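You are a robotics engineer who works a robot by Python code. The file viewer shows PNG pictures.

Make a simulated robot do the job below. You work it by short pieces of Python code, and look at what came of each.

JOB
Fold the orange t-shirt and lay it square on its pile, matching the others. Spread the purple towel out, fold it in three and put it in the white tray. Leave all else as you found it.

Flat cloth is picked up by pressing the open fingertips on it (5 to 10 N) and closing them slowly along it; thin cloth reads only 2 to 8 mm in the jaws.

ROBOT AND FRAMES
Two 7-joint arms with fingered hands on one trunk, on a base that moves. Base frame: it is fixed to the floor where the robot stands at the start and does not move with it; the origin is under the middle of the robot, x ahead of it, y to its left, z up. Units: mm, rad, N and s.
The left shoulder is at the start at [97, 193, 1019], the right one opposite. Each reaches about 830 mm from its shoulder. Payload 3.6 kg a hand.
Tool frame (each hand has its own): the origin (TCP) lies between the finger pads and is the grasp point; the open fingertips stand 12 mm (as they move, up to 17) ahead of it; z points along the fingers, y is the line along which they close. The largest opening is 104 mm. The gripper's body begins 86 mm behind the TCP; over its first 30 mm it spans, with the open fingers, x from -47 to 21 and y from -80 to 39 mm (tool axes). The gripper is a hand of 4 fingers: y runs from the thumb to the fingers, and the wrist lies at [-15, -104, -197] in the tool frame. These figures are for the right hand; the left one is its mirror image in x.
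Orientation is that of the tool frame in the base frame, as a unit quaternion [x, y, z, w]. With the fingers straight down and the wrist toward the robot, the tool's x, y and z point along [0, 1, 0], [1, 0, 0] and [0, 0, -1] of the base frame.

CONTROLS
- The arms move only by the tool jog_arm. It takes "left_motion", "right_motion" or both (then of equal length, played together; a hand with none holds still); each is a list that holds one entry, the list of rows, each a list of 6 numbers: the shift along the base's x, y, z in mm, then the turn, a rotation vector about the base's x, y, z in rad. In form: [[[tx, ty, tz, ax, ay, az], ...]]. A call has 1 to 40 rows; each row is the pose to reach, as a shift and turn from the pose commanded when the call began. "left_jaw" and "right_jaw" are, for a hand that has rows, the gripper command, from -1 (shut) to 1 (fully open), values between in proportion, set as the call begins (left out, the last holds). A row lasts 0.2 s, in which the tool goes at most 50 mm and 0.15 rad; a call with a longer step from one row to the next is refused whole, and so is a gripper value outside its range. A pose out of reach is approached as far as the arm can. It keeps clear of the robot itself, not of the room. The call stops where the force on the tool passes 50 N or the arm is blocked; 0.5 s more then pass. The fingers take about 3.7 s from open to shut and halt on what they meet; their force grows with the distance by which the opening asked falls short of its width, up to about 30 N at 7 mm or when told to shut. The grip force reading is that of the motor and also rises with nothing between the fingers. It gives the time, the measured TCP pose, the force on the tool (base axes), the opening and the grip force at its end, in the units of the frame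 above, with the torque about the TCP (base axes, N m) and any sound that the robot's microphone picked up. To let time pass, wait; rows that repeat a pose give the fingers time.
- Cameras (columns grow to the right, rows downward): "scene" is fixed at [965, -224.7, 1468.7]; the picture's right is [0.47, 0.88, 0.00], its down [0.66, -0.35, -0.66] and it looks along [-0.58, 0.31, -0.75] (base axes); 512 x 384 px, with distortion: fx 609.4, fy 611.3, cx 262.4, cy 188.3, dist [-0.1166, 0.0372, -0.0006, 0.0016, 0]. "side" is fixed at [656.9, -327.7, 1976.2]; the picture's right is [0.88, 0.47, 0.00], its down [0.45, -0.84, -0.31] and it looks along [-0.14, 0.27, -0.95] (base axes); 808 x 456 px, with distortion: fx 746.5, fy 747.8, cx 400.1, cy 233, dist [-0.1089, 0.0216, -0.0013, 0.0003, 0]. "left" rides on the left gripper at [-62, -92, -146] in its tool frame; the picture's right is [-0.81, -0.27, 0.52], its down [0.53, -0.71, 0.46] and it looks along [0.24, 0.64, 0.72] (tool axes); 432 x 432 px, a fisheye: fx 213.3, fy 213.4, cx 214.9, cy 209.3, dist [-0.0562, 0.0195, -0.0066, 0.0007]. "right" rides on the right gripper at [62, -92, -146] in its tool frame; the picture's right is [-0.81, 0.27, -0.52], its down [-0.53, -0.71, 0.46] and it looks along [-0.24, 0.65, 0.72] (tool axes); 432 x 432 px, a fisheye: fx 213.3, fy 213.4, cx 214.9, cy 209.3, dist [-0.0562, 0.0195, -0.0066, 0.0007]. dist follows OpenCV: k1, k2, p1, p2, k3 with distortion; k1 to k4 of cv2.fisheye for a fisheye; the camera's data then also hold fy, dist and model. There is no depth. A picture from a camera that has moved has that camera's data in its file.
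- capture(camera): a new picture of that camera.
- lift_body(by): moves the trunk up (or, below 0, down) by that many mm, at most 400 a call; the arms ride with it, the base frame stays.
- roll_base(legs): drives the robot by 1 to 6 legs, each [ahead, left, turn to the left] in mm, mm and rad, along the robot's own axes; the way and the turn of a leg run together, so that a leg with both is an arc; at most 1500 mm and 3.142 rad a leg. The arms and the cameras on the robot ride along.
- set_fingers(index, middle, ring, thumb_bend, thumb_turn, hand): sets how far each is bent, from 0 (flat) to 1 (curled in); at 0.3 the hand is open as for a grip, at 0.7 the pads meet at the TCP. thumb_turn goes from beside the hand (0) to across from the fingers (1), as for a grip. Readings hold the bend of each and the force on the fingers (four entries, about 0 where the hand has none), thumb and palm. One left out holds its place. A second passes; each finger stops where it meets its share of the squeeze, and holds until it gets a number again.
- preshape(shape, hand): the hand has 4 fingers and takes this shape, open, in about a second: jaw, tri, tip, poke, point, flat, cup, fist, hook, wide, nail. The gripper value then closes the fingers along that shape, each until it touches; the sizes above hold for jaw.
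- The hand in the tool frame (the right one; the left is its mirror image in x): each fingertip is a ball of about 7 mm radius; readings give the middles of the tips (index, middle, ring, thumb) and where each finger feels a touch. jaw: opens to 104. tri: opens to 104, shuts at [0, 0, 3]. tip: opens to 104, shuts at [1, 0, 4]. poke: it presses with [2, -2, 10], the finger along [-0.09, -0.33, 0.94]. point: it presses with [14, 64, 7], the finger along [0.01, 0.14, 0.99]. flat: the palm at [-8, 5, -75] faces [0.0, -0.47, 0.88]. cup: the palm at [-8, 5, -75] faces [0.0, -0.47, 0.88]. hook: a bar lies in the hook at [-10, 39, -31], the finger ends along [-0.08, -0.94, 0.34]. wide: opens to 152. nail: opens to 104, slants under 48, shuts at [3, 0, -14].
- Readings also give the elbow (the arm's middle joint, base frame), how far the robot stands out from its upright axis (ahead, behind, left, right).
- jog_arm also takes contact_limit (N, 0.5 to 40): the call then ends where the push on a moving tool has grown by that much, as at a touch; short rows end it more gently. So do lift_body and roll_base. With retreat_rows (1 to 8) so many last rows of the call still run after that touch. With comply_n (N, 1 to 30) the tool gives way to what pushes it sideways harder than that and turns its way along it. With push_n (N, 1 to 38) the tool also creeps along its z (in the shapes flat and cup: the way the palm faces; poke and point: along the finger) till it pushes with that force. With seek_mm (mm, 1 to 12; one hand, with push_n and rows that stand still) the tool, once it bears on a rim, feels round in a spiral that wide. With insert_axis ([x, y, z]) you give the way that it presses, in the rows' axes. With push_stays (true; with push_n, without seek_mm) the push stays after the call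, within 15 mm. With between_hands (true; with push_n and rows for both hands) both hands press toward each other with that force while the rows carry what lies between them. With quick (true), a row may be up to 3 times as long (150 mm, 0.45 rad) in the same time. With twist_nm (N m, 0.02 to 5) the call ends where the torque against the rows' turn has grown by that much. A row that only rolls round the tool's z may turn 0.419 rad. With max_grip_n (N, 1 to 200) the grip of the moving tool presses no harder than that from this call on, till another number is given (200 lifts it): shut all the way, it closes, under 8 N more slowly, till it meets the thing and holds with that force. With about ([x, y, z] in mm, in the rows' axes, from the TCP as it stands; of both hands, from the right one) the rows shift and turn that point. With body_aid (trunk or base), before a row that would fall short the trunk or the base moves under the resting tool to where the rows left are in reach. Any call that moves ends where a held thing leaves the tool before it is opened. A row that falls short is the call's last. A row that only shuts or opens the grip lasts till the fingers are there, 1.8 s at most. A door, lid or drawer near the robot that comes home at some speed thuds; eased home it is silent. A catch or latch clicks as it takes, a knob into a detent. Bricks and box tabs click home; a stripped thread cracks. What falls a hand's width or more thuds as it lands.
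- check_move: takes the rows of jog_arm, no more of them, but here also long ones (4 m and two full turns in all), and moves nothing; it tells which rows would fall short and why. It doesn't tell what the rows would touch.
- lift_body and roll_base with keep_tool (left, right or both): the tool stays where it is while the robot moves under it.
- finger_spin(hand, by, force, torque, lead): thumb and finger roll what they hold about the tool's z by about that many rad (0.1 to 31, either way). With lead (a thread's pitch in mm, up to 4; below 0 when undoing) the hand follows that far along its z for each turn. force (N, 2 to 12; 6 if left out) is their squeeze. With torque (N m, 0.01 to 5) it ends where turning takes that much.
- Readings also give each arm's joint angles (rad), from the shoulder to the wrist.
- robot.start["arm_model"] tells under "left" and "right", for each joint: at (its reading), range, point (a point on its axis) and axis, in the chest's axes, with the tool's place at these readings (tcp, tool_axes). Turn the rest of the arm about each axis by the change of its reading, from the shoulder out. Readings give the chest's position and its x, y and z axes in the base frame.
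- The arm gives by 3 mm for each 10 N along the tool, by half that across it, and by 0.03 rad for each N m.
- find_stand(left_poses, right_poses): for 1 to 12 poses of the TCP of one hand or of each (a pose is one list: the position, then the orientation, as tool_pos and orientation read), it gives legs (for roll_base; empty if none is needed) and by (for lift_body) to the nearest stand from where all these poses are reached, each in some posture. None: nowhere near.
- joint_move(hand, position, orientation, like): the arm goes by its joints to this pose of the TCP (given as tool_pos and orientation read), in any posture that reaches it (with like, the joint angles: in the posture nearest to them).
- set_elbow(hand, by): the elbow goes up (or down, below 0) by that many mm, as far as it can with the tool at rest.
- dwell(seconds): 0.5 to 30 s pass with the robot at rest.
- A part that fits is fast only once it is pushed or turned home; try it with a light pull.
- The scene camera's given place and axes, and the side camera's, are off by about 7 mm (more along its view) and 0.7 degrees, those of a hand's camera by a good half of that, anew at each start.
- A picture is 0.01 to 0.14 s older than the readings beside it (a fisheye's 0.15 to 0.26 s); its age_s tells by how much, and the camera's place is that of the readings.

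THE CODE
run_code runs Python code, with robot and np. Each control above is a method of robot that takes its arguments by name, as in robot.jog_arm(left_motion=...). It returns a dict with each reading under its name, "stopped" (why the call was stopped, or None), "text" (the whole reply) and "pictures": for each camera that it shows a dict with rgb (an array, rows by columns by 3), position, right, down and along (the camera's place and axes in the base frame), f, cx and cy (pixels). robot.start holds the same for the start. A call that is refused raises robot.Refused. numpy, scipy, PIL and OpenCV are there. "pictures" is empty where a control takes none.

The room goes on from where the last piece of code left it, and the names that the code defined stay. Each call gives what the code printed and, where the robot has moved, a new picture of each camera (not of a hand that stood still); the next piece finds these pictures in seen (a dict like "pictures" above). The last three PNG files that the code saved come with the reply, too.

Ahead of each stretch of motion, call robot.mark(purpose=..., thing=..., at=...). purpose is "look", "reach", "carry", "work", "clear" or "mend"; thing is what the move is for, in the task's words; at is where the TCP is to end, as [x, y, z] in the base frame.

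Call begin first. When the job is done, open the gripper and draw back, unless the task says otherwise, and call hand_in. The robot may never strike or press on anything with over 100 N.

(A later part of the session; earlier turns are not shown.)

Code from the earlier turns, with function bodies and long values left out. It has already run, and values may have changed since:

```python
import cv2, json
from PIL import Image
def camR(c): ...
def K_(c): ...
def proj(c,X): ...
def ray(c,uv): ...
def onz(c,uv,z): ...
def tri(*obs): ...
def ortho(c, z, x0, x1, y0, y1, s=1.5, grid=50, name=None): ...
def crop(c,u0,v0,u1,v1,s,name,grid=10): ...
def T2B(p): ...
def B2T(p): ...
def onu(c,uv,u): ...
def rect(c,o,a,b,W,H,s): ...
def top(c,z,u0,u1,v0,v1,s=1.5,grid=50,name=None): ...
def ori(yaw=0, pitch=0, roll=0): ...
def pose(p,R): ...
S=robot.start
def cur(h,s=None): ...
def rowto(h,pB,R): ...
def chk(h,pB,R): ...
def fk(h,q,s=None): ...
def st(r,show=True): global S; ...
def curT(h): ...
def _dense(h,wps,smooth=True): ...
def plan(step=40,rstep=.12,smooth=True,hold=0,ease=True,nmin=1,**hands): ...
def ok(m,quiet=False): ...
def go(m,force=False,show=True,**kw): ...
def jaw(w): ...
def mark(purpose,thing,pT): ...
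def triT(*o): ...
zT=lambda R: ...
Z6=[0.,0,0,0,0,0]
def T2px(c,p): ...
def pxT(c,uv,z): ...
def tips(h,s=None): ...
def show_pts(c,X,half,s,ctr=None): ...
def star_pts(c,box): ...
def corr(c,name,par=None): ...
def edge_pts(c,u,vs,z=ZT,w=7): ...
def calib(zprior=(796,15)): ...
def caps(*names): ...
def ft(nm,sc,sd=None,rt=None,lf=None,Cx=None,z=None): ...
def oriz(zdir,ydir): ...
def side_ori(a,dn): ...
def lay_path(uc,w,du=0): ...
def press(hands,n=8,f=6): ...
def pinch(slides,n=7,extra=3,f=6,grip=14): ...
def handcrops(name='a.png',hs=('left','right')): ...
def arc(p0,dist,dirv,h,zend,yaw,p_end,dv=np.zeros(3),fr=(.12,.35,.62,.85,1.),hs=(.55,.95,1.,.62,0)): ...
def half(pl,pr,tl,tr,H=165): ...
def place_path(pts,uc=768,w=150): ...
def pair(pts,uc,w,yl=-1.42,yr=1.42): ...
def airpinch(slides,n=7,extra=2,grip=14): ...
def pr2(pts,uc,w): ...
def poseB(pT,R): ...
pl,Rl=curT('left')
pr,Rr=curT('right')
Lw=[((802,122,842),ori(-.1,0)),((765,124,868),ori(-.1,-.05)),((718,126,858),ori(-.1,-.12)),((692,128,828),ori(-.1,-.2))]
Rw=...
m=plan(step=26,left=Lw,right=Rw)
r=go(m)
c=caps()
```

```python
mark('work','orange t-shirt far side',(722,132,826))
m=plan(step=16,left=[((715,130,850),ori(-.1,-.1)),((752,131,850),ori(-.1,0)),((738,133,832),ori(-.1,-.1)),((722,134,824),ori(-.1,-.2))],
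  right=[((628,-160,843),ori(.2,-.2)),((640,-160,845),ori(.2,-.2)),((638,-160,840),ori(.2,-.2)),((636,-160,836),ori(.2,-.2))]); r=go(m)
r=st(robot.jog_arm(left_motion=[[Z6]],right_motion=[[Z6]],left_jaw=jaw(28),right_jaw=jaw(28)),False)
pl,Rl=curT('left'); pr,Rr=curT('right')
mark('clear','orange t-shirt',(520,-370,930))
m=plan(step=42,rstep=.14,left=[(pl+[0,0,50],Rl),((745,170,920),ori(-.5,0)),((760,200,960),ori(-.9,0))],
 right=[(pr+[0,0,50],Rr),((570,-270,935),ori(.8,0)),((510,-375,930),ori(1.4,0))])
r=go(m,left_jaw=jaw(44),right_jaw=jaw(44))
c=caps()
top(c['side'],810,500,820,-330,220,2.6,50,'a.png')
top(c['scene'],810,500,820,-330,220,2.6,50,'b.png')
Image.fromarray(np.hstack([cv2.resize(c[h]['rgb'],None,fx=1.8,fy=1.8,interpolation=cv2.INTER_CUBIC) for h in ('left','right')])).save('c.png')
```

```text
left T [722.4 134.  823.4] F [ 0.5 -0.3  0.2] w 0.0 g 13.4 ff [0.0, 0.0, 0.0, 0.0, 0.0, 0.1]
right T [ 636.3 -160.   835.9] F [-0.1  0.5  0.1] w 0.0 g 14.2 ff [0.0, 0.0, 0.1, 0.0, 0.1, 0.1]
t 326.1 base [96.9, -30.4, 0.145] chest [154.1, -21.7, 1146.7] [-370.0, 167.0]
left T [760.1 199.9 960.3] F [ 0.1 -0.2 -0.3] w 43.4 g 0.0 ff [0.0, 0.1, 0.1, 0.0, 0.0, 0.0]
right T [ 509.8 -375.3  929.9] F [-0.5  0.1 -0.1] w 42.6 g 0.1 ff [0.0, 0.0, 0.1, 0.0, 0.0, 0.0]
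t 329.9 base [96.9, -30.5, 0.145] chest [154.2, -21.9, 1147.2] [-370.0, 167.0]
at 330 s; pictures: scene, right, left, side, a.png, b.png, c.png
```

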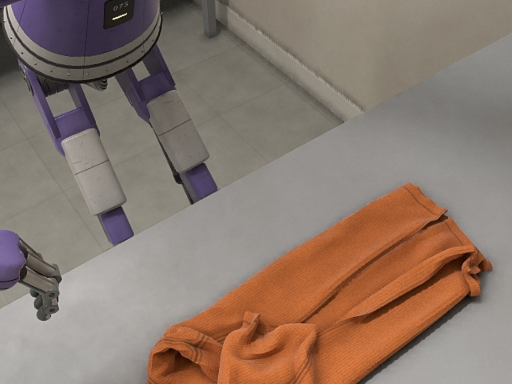

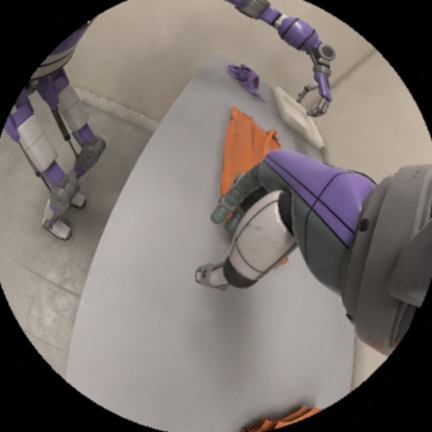

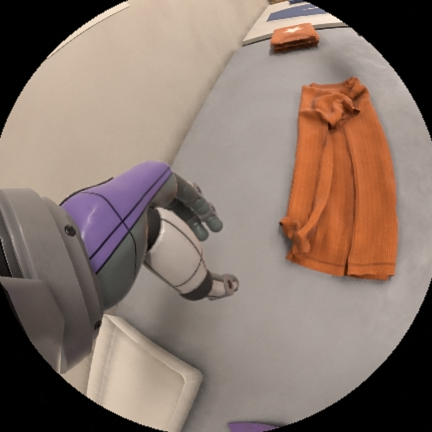

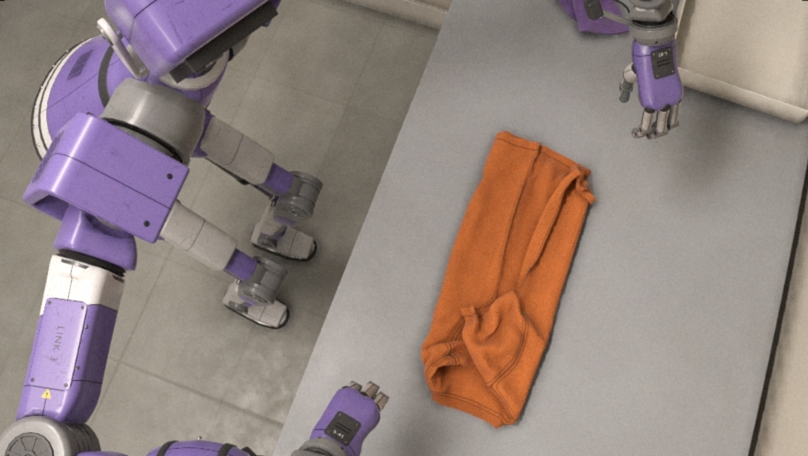

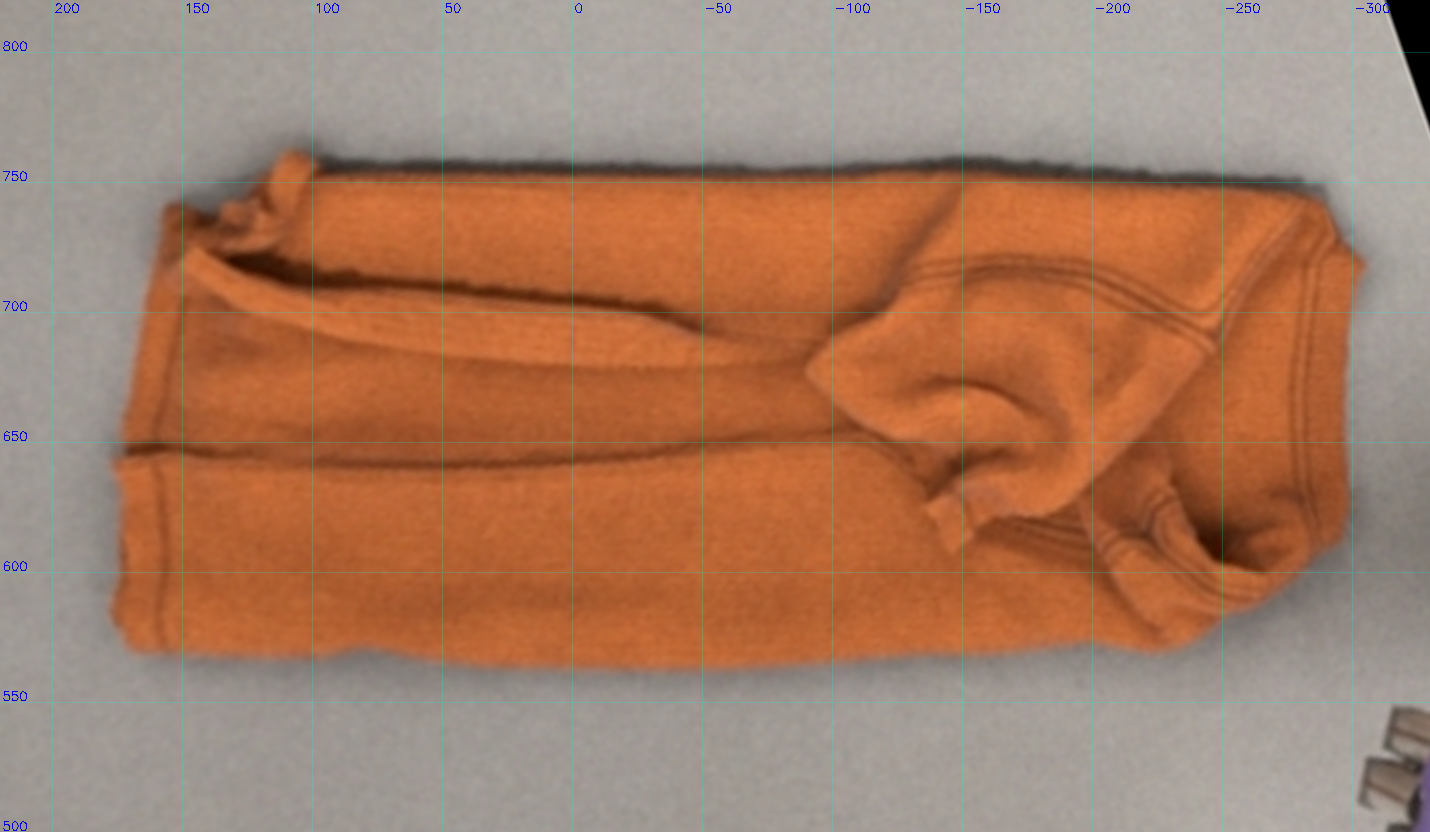

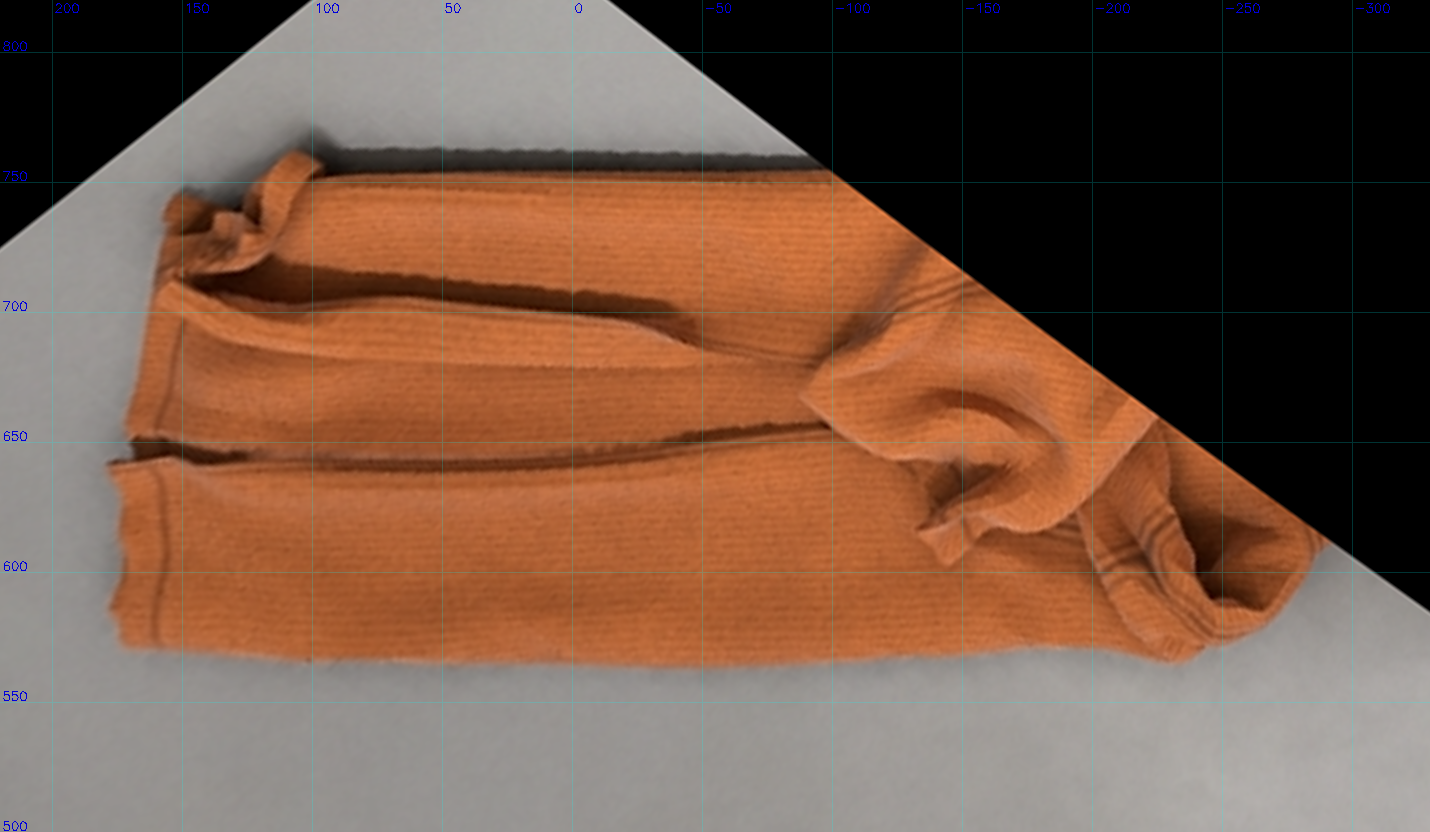

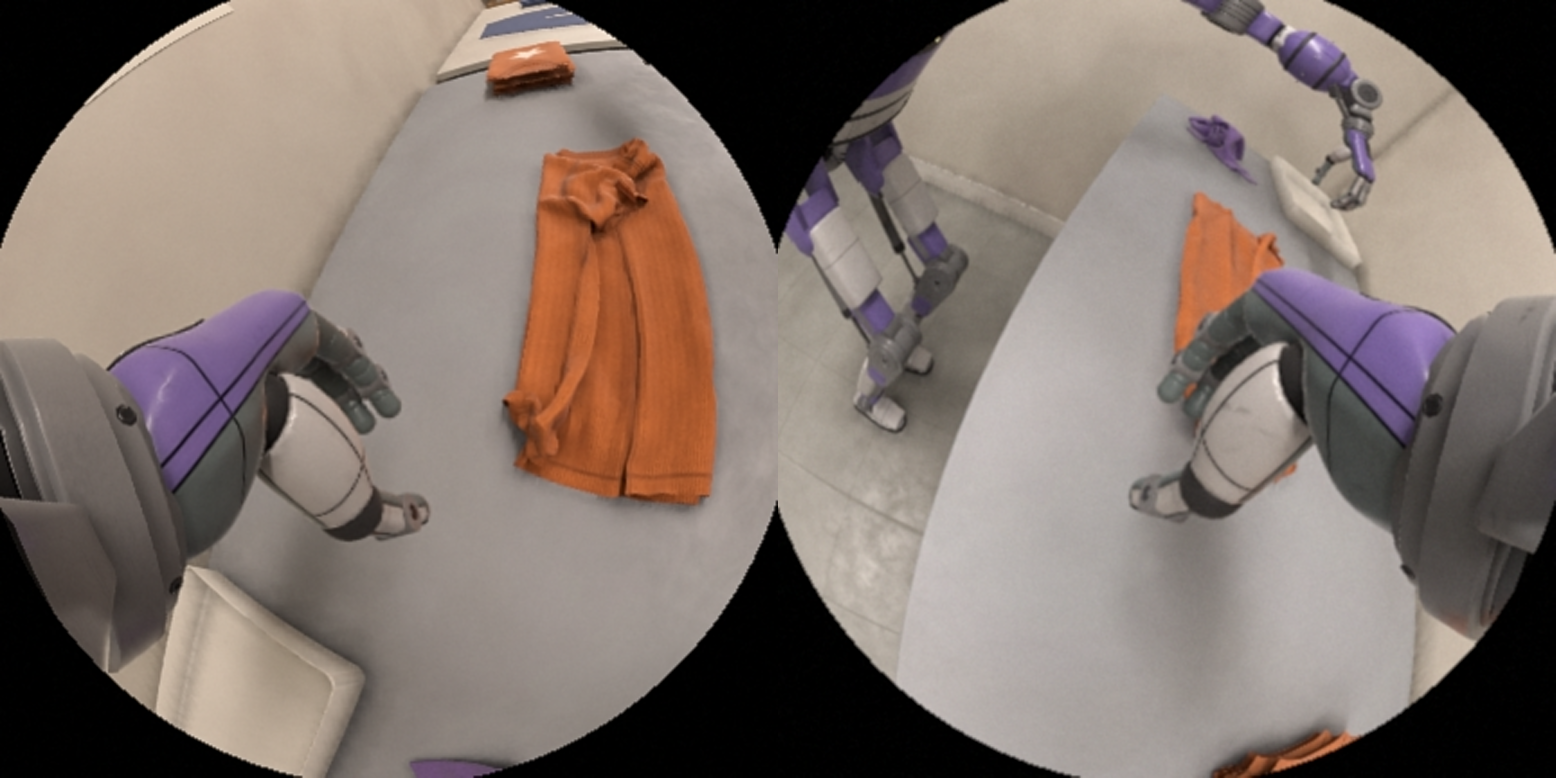

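```python
crop(c['scene'],420,225,505,310,11,'a.png')
Image.fromarray(np.hstack([crop(c['left'],270,205,330,275,12,None),crop(c['side'],550,150,610,220,12,None)])).save('b.png')
crop(c['side'],410,290,560,440,6,'c.png')
```

```text
at 330 s; pictures: a.png, b.png, c.png
```

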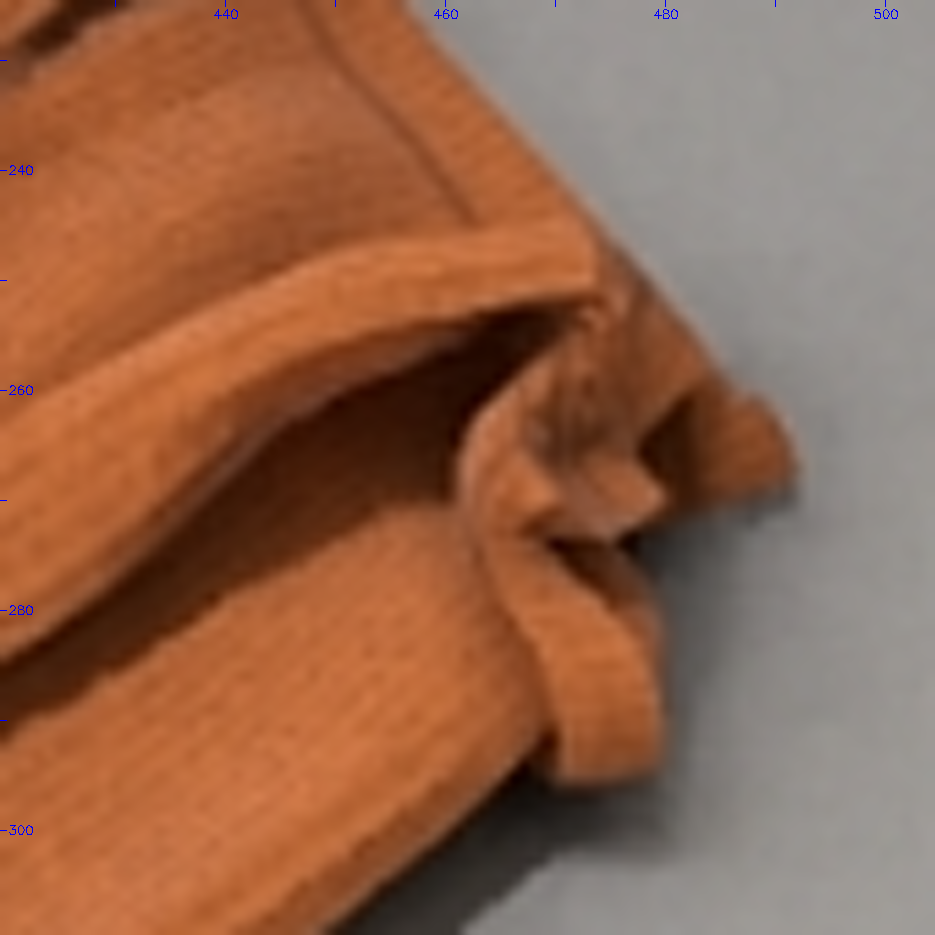

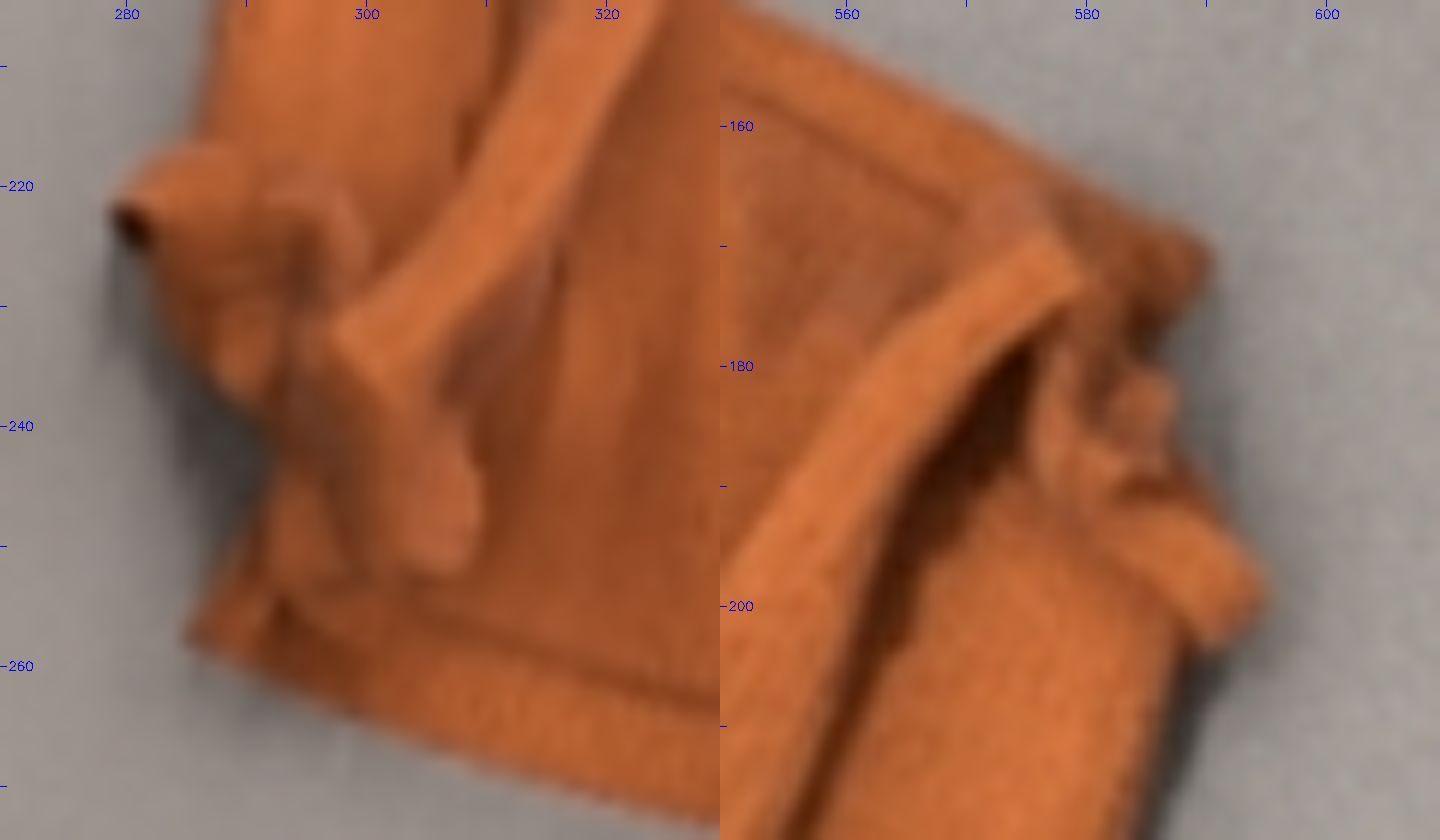

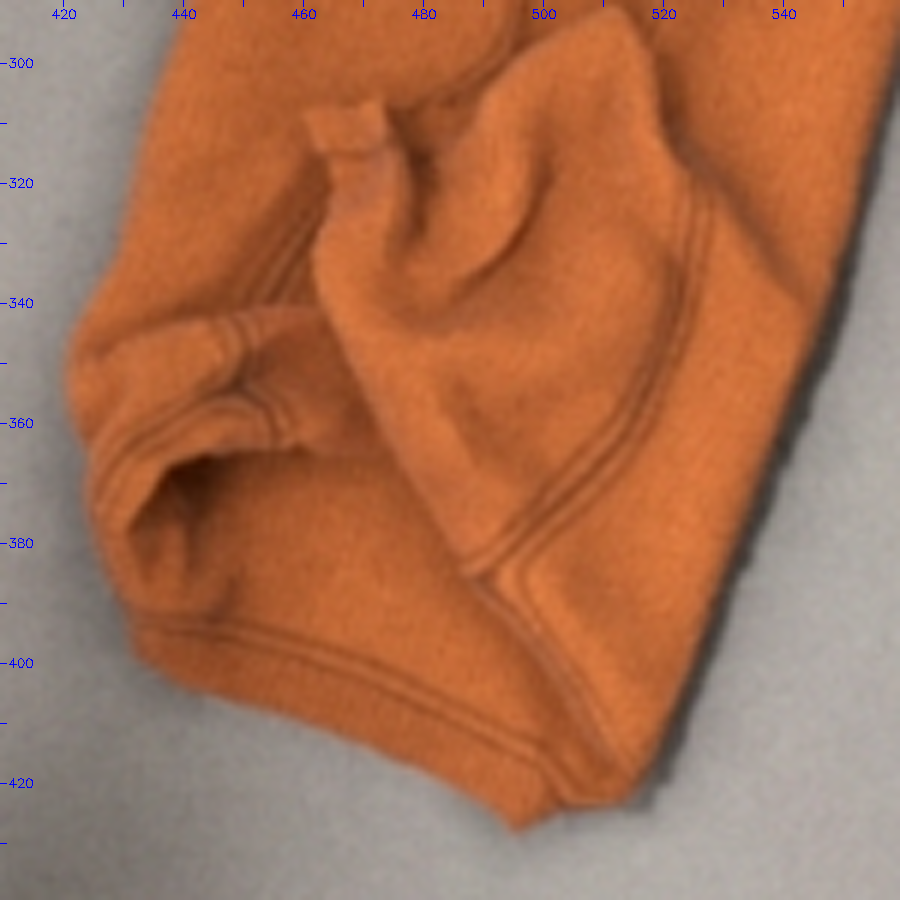

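```python
def baseT(): 
    b=S['robot x, y, heading']; return B2T([b[0],b[1],0])
b0=baseT(); print(b0)
def emu(Lw,Rw,base,dz=0,step=60):
    d=b0-np.array([base[0],base[1],dz])
    m=plan(step=step,rstep=.4,left=[(np.array(p)+d,R) for p,R in Lw],right=[(np.array(p)+d,R) for p,R in Rw])
    t=robot.check_move(**m)['text']; return len(m['left_motion'][0]),('ok' if t.startswith('every row') else t[:330])
for vend,yl,pl_ in [(-950,-1.55,.2),(-950,-1.45,.4),(-920,-1.5,.3),(-890,-1.5,.3)]:
    Lw=[((835,-720,1070),ori(yl,pl_,-.1)),((838,vend,1070),ori(yl,pl_,-.1))]
    Rw=[((702,-703,1070),ori(1.5,.1,-.1)),((705,vend+17,1070),ori(1.5,.1,-.1))]
    print(vend,yl,zT(Lw[0][1]).round(2),zT(Rw[0][1]).round(2),emu(Lw,Rw,(210,-675)))
```

```text
[ 91.69586504 -43.72331569   0.        ]
-950 -1.55 [-0.1  -0.2  -0.98] [ 0.11  0.09 -0.99] (13, 'left hand would fall short: row 9, 10, 11, 12, 13 (row 9: the arm is stretched; short by 26.0 mm and 0.0 rad; no clear posture reaches the last pose from here; it does with the base 200.0 mm ahead and 0.0 to the left; with body_aid the robot looks for a place from which the rows are in reach)\nleft fingertips at the last pose, as')
-950 -1.45 [-0.05 -0.4  -0.92] [ 0.11  0.09 -0.99] (13, 'left hand would fall short: row 11, 12, 13 (row 11: the arm is stretched; short by 23.0 mm and 0.0 rad; no clear posture reaches the last pose from here; it does with the base 100.0 mm ahead and 0.0 to the left; it does with the tool turned by [-0.262, -0.419, 0.175] rad about the base axes; with body_aid the robot looks for a p')
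-920 -1.5 [-0.08 -0.3  -0.95] [ 0.11  0.09 -0.99] (13, 'left hand would fall short: row 11, 12, 13 (row 11: the arm is stretched; short by 43.0 mm and 0.0 rad; no clear posture reaches the last pose from here; it does with the base 100.0 mm ahead and 0.0 to the left; it does with the tool turned by [0.105, -0.489, 0.157] rad about the base axes; with body_aid the robot looks for a pl')
-890 -1.5 [-0.08 -0.3  -0.95] [ 0.11  0.09 -0.99] (12, 'left hand would fall short: row 10, 11, 12 (row 10: the arm is stretched; short by 12.0 mm and 0.0 rad; no clear posture reaches the last pose from here; it does with the base 100.0 mm ahead and 0.0 to the left; it does with the tool turned by [0.105, -0.489, 0.157] rad about the base axes; with body_aid the robot looks for a pl')
at 330 s; pictures: scene, side
```

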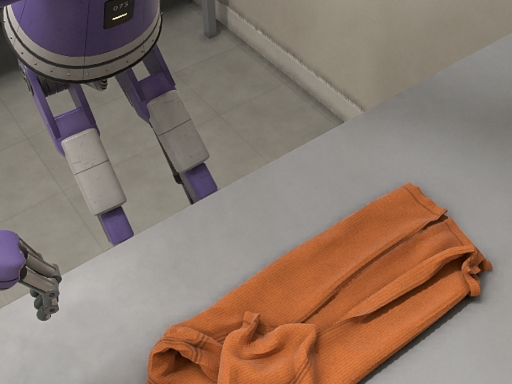

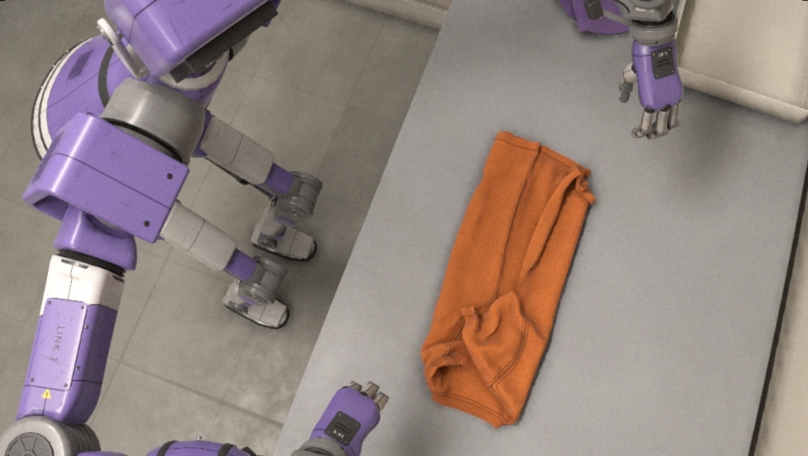

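```python
for vend,yl,pl_,rl in [(-950,-1.45,.45,.3),(-950,-1.45,.3,.4),(-950,-1.45,.6,.2),(-970,-1.4,.5,.4)]:
  for dz in (0,):
    Lw=[((835,-720,1070),ori(yl,pl_,rl)),((838,vend,1070),ori(yl,pl_,rl))]
    Rw=[((702,-703,1070),ori(1.5,0,-rl)),((705,vend+17,1070),ori(1.5,-.1,-rl))]
    print(vend,yl,zT(Lw[0][1]).round(2),zT(Rw[0][1]).round(2),emu(Lw,Rw,(208,-672),dz))
```

```text
-950 -1.45 [ 0.34 -0.38 -0.86] [ 0.29 -0.02 -0.96] (13, 'ok')
-950 -1.45 [ 0.42 -0.22 -0.88] [ 0.39 -0.03 -0.92] (13, 'ok')
-950 -1.45 [ 0.26 -0.53 -0.81] [ 0.2  -0.01 -0.98] (13, 'ok')
-970 -1.4 [ 0.46 -0.37 -0.81] [ 0.39 -0.03 -0.92] (13, 'ok')
at 330 s; pictures: scene, side
```

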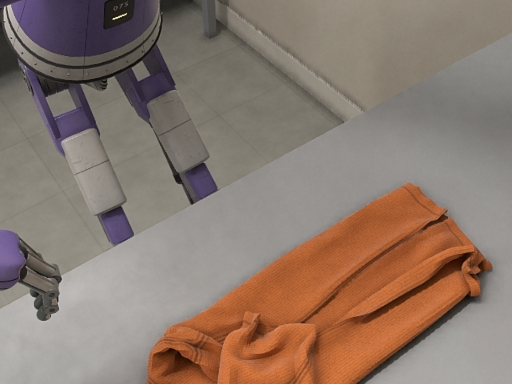

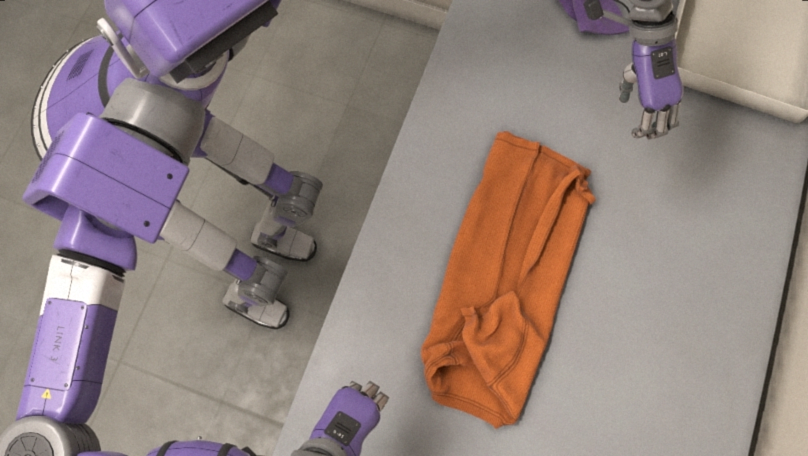

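```python
mark('reach','orange t-shirt shoulders',(665,-275,885))
m=plan(step=45,left=[((690,20,945),ori(-1.2,0)),((620,-176,890),ori(-1.5,0))],right=[((490,-270,915),ori(1.45,0)),((480,-160,890),ori(1.48,0))])
r=go(m,left_jaw=jaw(40),right_jaw=jaw(46))
r=st(robot.roll_base(legs=[[112,-108,-.004]])); print(baseT())
c=caps()
top(c['left'],812,660,800,-350,-210,6,20,'a.png')
top(c['right'],818,540,680,-330,-190,6,20,'b.png')
```

```text
left T [ 619.7 -175.9  889.5] F [ 0.3 -0.1 -0.4] w 39.3 g 0.0 ff [0.1, 0.1, 0.0, 0.0, 0.1, 0.1]
right T [ 480.  -159.4  889.8] F [-0.4  0.1 -0.1] w 45.1 g 0.0 ff [0.0, 0.0, 0.1, 0.0, 0.0, 0.0]
t 333.0 base [96.9, -30.5, 0.145] chest [154.1, -21.7, 1147.3] [-370.0, 167.0]
left T [ 732.3 -283.1  889.3] F [-0.1 -0.2 -0.7] w 39.3 g 0.1 ff [0.0, 0.0, 0.0, 0.0, 0.0, 0.0]
right T [ 592.4 -267.3  890.3] F [-0.3  0.1  0.1] w 45.1 g 0.1 ff [0.0, 0.1, 0.0, 0.0, 0.1, 0.0]
t 335.0 base [223.0, -117.3, 0.142] chest [280.6, -112.2, 1147.3] [-370.0, 166.0]
[ 204.44975981 -147.27045092    0.        ]
at 335 s; pictures: scene, right, left, side, a.png, b.png
```

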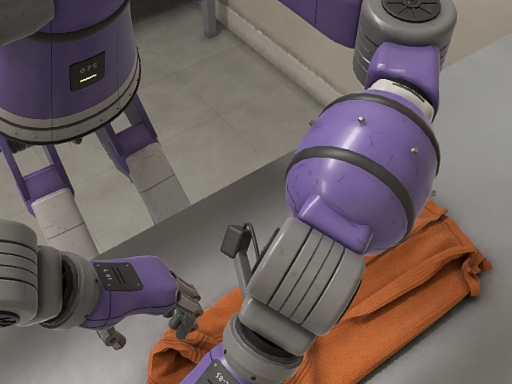

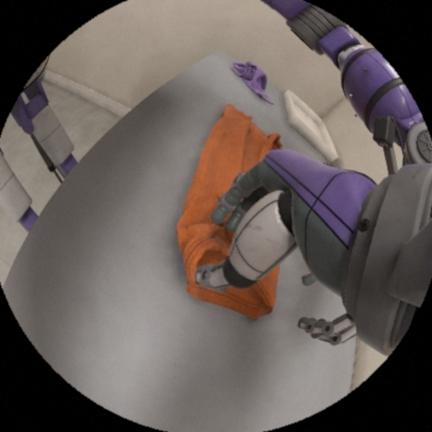

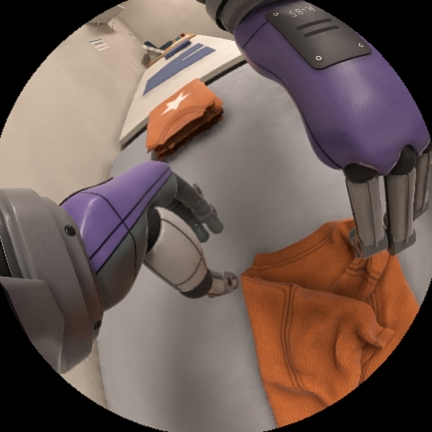

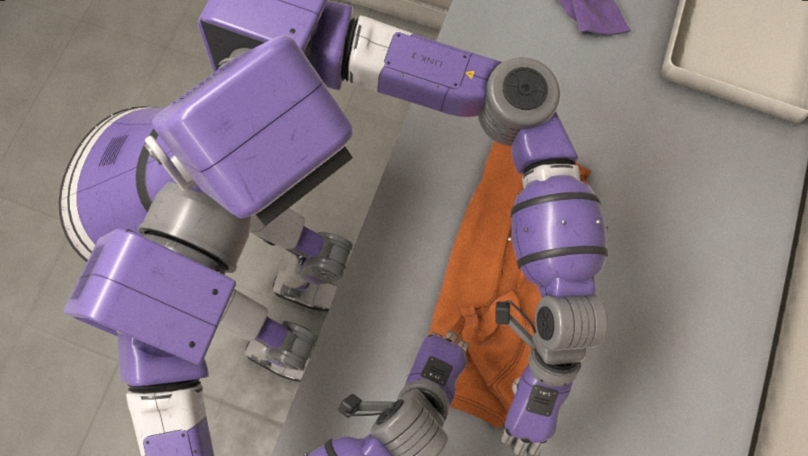

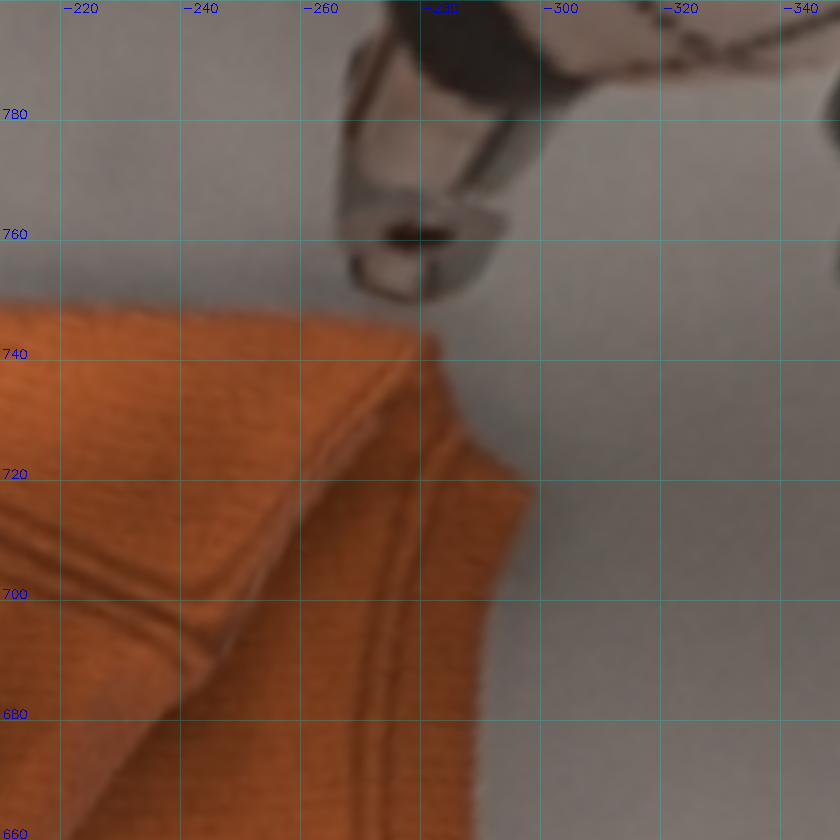

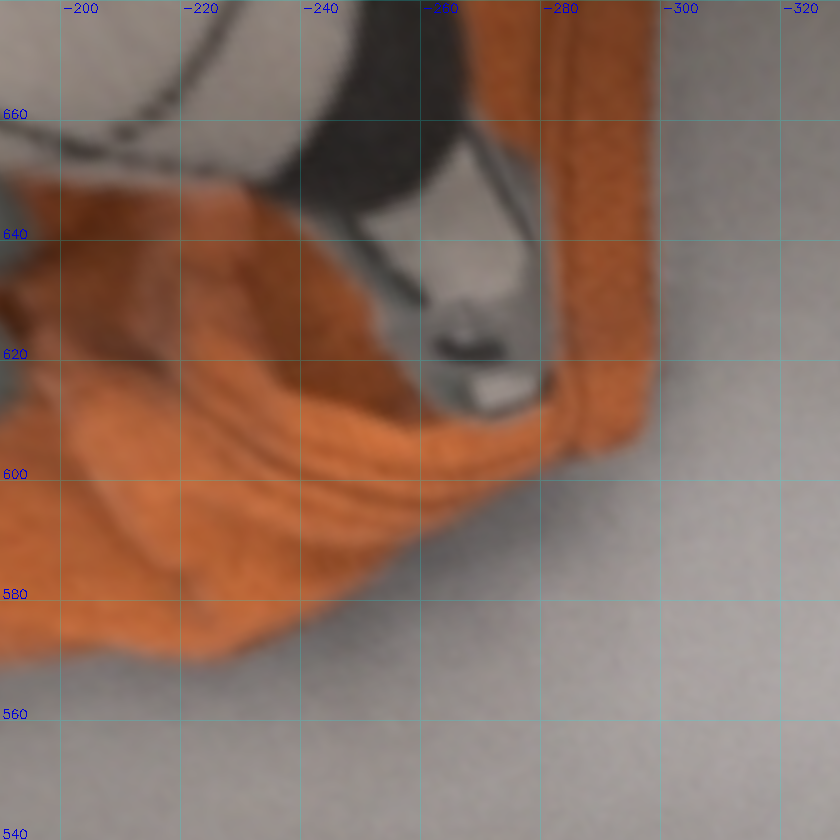

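```python
mark('reach','orange t-shirt shoulders',(663,-262,814))
m=plan(step=24,left=[((731,-273,828),ori(-1.5,0))],right=[((594,-251,828),ori(1.48,0))])
r=go(m); r=press(['left','right'],n=9)
c=handcrops('a.png')
```

```text
left T [ 730.8 -272.8  828.3] F [ 0.2 -0.1 -0.5] w 39.3 g 0.2 ff [0.0, 0.2, 0.0, 0.1, 0.0, 0.0]
right T [ 594.1 -250.8  827.6] F [-0.3  0.6  0. ] w 45.1 g 0.0 ff [0.1, 0.0, 0.0, 0.0, 0.1, 0.0]
t 336.2 base [223.2, -117.5, 0.142] chest [280.5, -112.3, 1147.3] [-370.0, 166.0]
left T [ 730.8 -273.4  814.2] F [0.2 0.3 6.5] w 39.6 g 0.0 ff [0.0, 0.0, 0.0, 0.1, 0.0, 0.1]
right T [ 593.7 -250.   815. ] F [-0.3 -1.3  6.3] w 45.2 g 0.0 ff [0.0, 0.1, 0.1, 0.0, 0.0, 0.0]
t 338.2 base [223.2, -117.6, 0.142] chest [279.8, -112.3, 1147.4] [-370.0, 166.0]
at 338 s; pictures: scene, right, left, side, a.png
```

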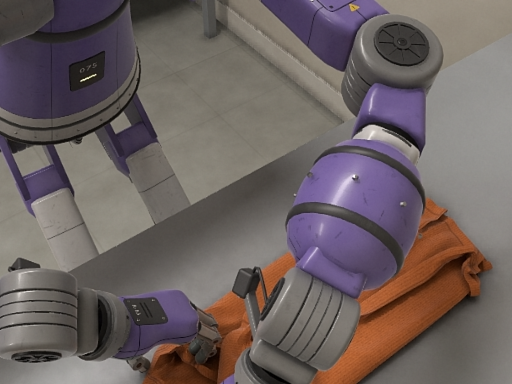

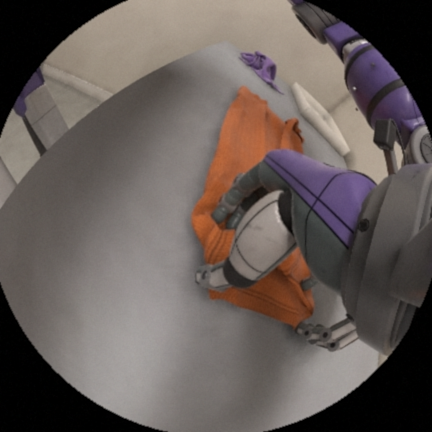

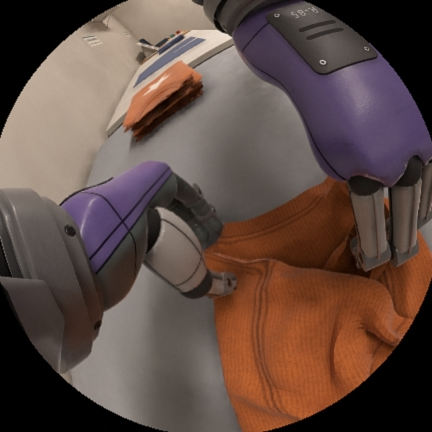

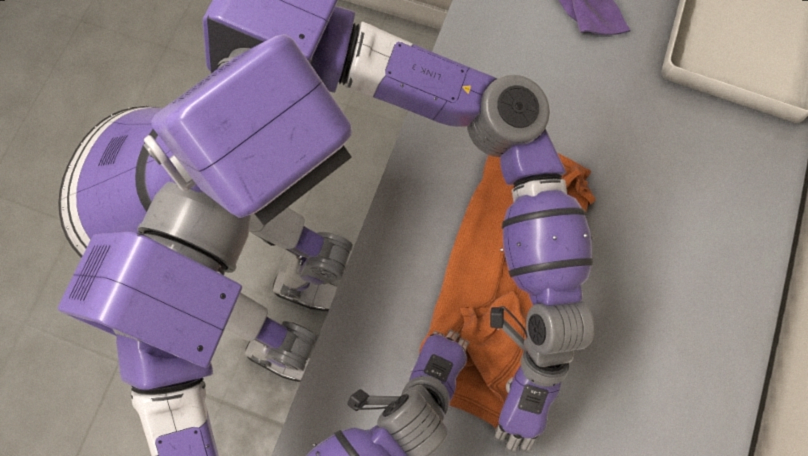

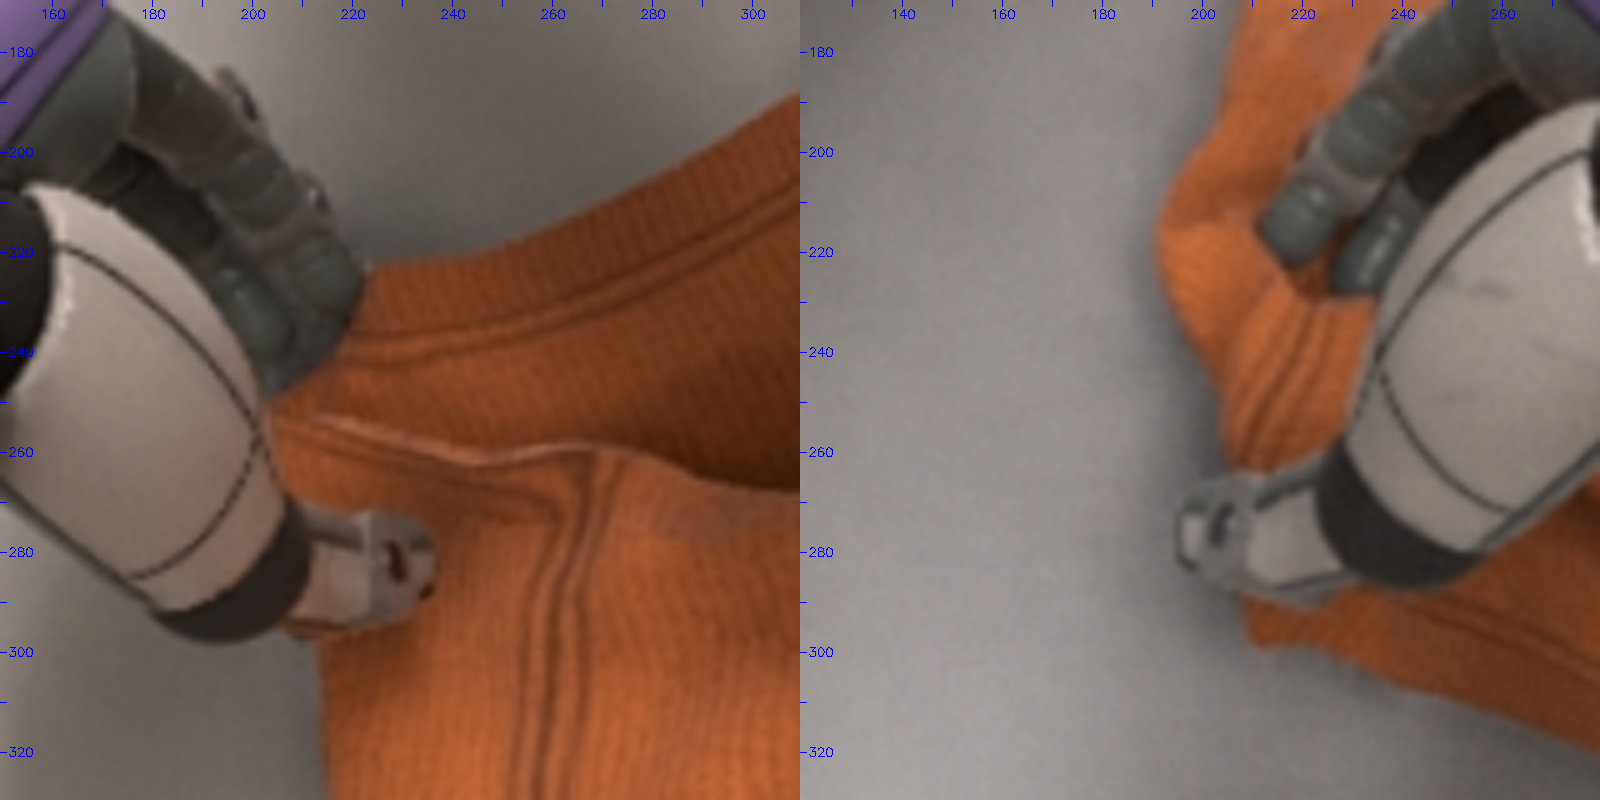

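```python
r=pinch({'left':np.array([-1,14,0]),'right':np.array([1,14,0])},n=8,extra=3)
pl,Rl=curT('left'); pr,Rr=curT('right')
mark('carry','orange t-shirt',(680,-255,890))
m=plan(step=22,left=[(pl+[3,0,35],Rl),(pl+[16,-6,78],ori(-1.5,.05,.05))],right=[(pr+[1,0,35],Rr),(pr+[12,-6,77],ori(1.48,.05,-.05))])
r=go(m); print(r['left_fingertips'],r['right_fingertips'])
c=handcrops('a.png')
```

```text
left T [ 730.2 -259.2  815. ] F [0. 1. 6.] w 0.0 g 14.0 ff [0.1, 0.0, 0.0, 0.0, 0.1, 0.0]
right T [ 595.3 -236.5  815.6] F [ 0.7 -0.4  5.6] w 0.0 g 13.8 ff [0.0, 0.0, 0.1, 0.0, 0.1, 0.0]
t 340.9 base [223.2, -117.5, 0.142] chest [279.9, -112.2, 1147.3] [-370.0, 166.0]
left [[-7.0, 3.6, 4.1], [12.7, 1.3, 4.8], [28.5, -0.4, -0.1], [-1.1, -11.3, 3.1]]
right [[8.1, 3.8, 3.4], [-10.5, 5.9, 4.2], [-28.5, 0.1, 0.2], [0.5, -11.3, 3.4]]
left T [ 746.1 -265.3  890. ] F [-0.1  0.  -0.7] w 0.0 g 13.9 ff [0.1, 0.0, 0.0, 0.0, 0.1, 0.1]
right T [ 606.3 -243.   889.9] F [ 0.   0.3 -0.4] w 0.0 g 14.2 ff [0.0, 0.0, 0.0, 0.0, 0.1, 0.0]
t 343.0 base [223.2, -117.5, 0.142] chest [280.5, -112.3, 1147.5] [-370.0, 166.0]
[[-6.2, 2.9, 3.9], [12.2, 1.6, 5.5], [28.5, -0.4, -0.1], [-1.0, -11.9, 4.2]] [[7.2, 3.0, 4.5], [-10.5, 5.9, 4.2], [-28.5, 0.1, 0.2], [-0.4, -10.8, 3.7]]
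at 343 s; pictures: scene, right, left, side, a.png
```

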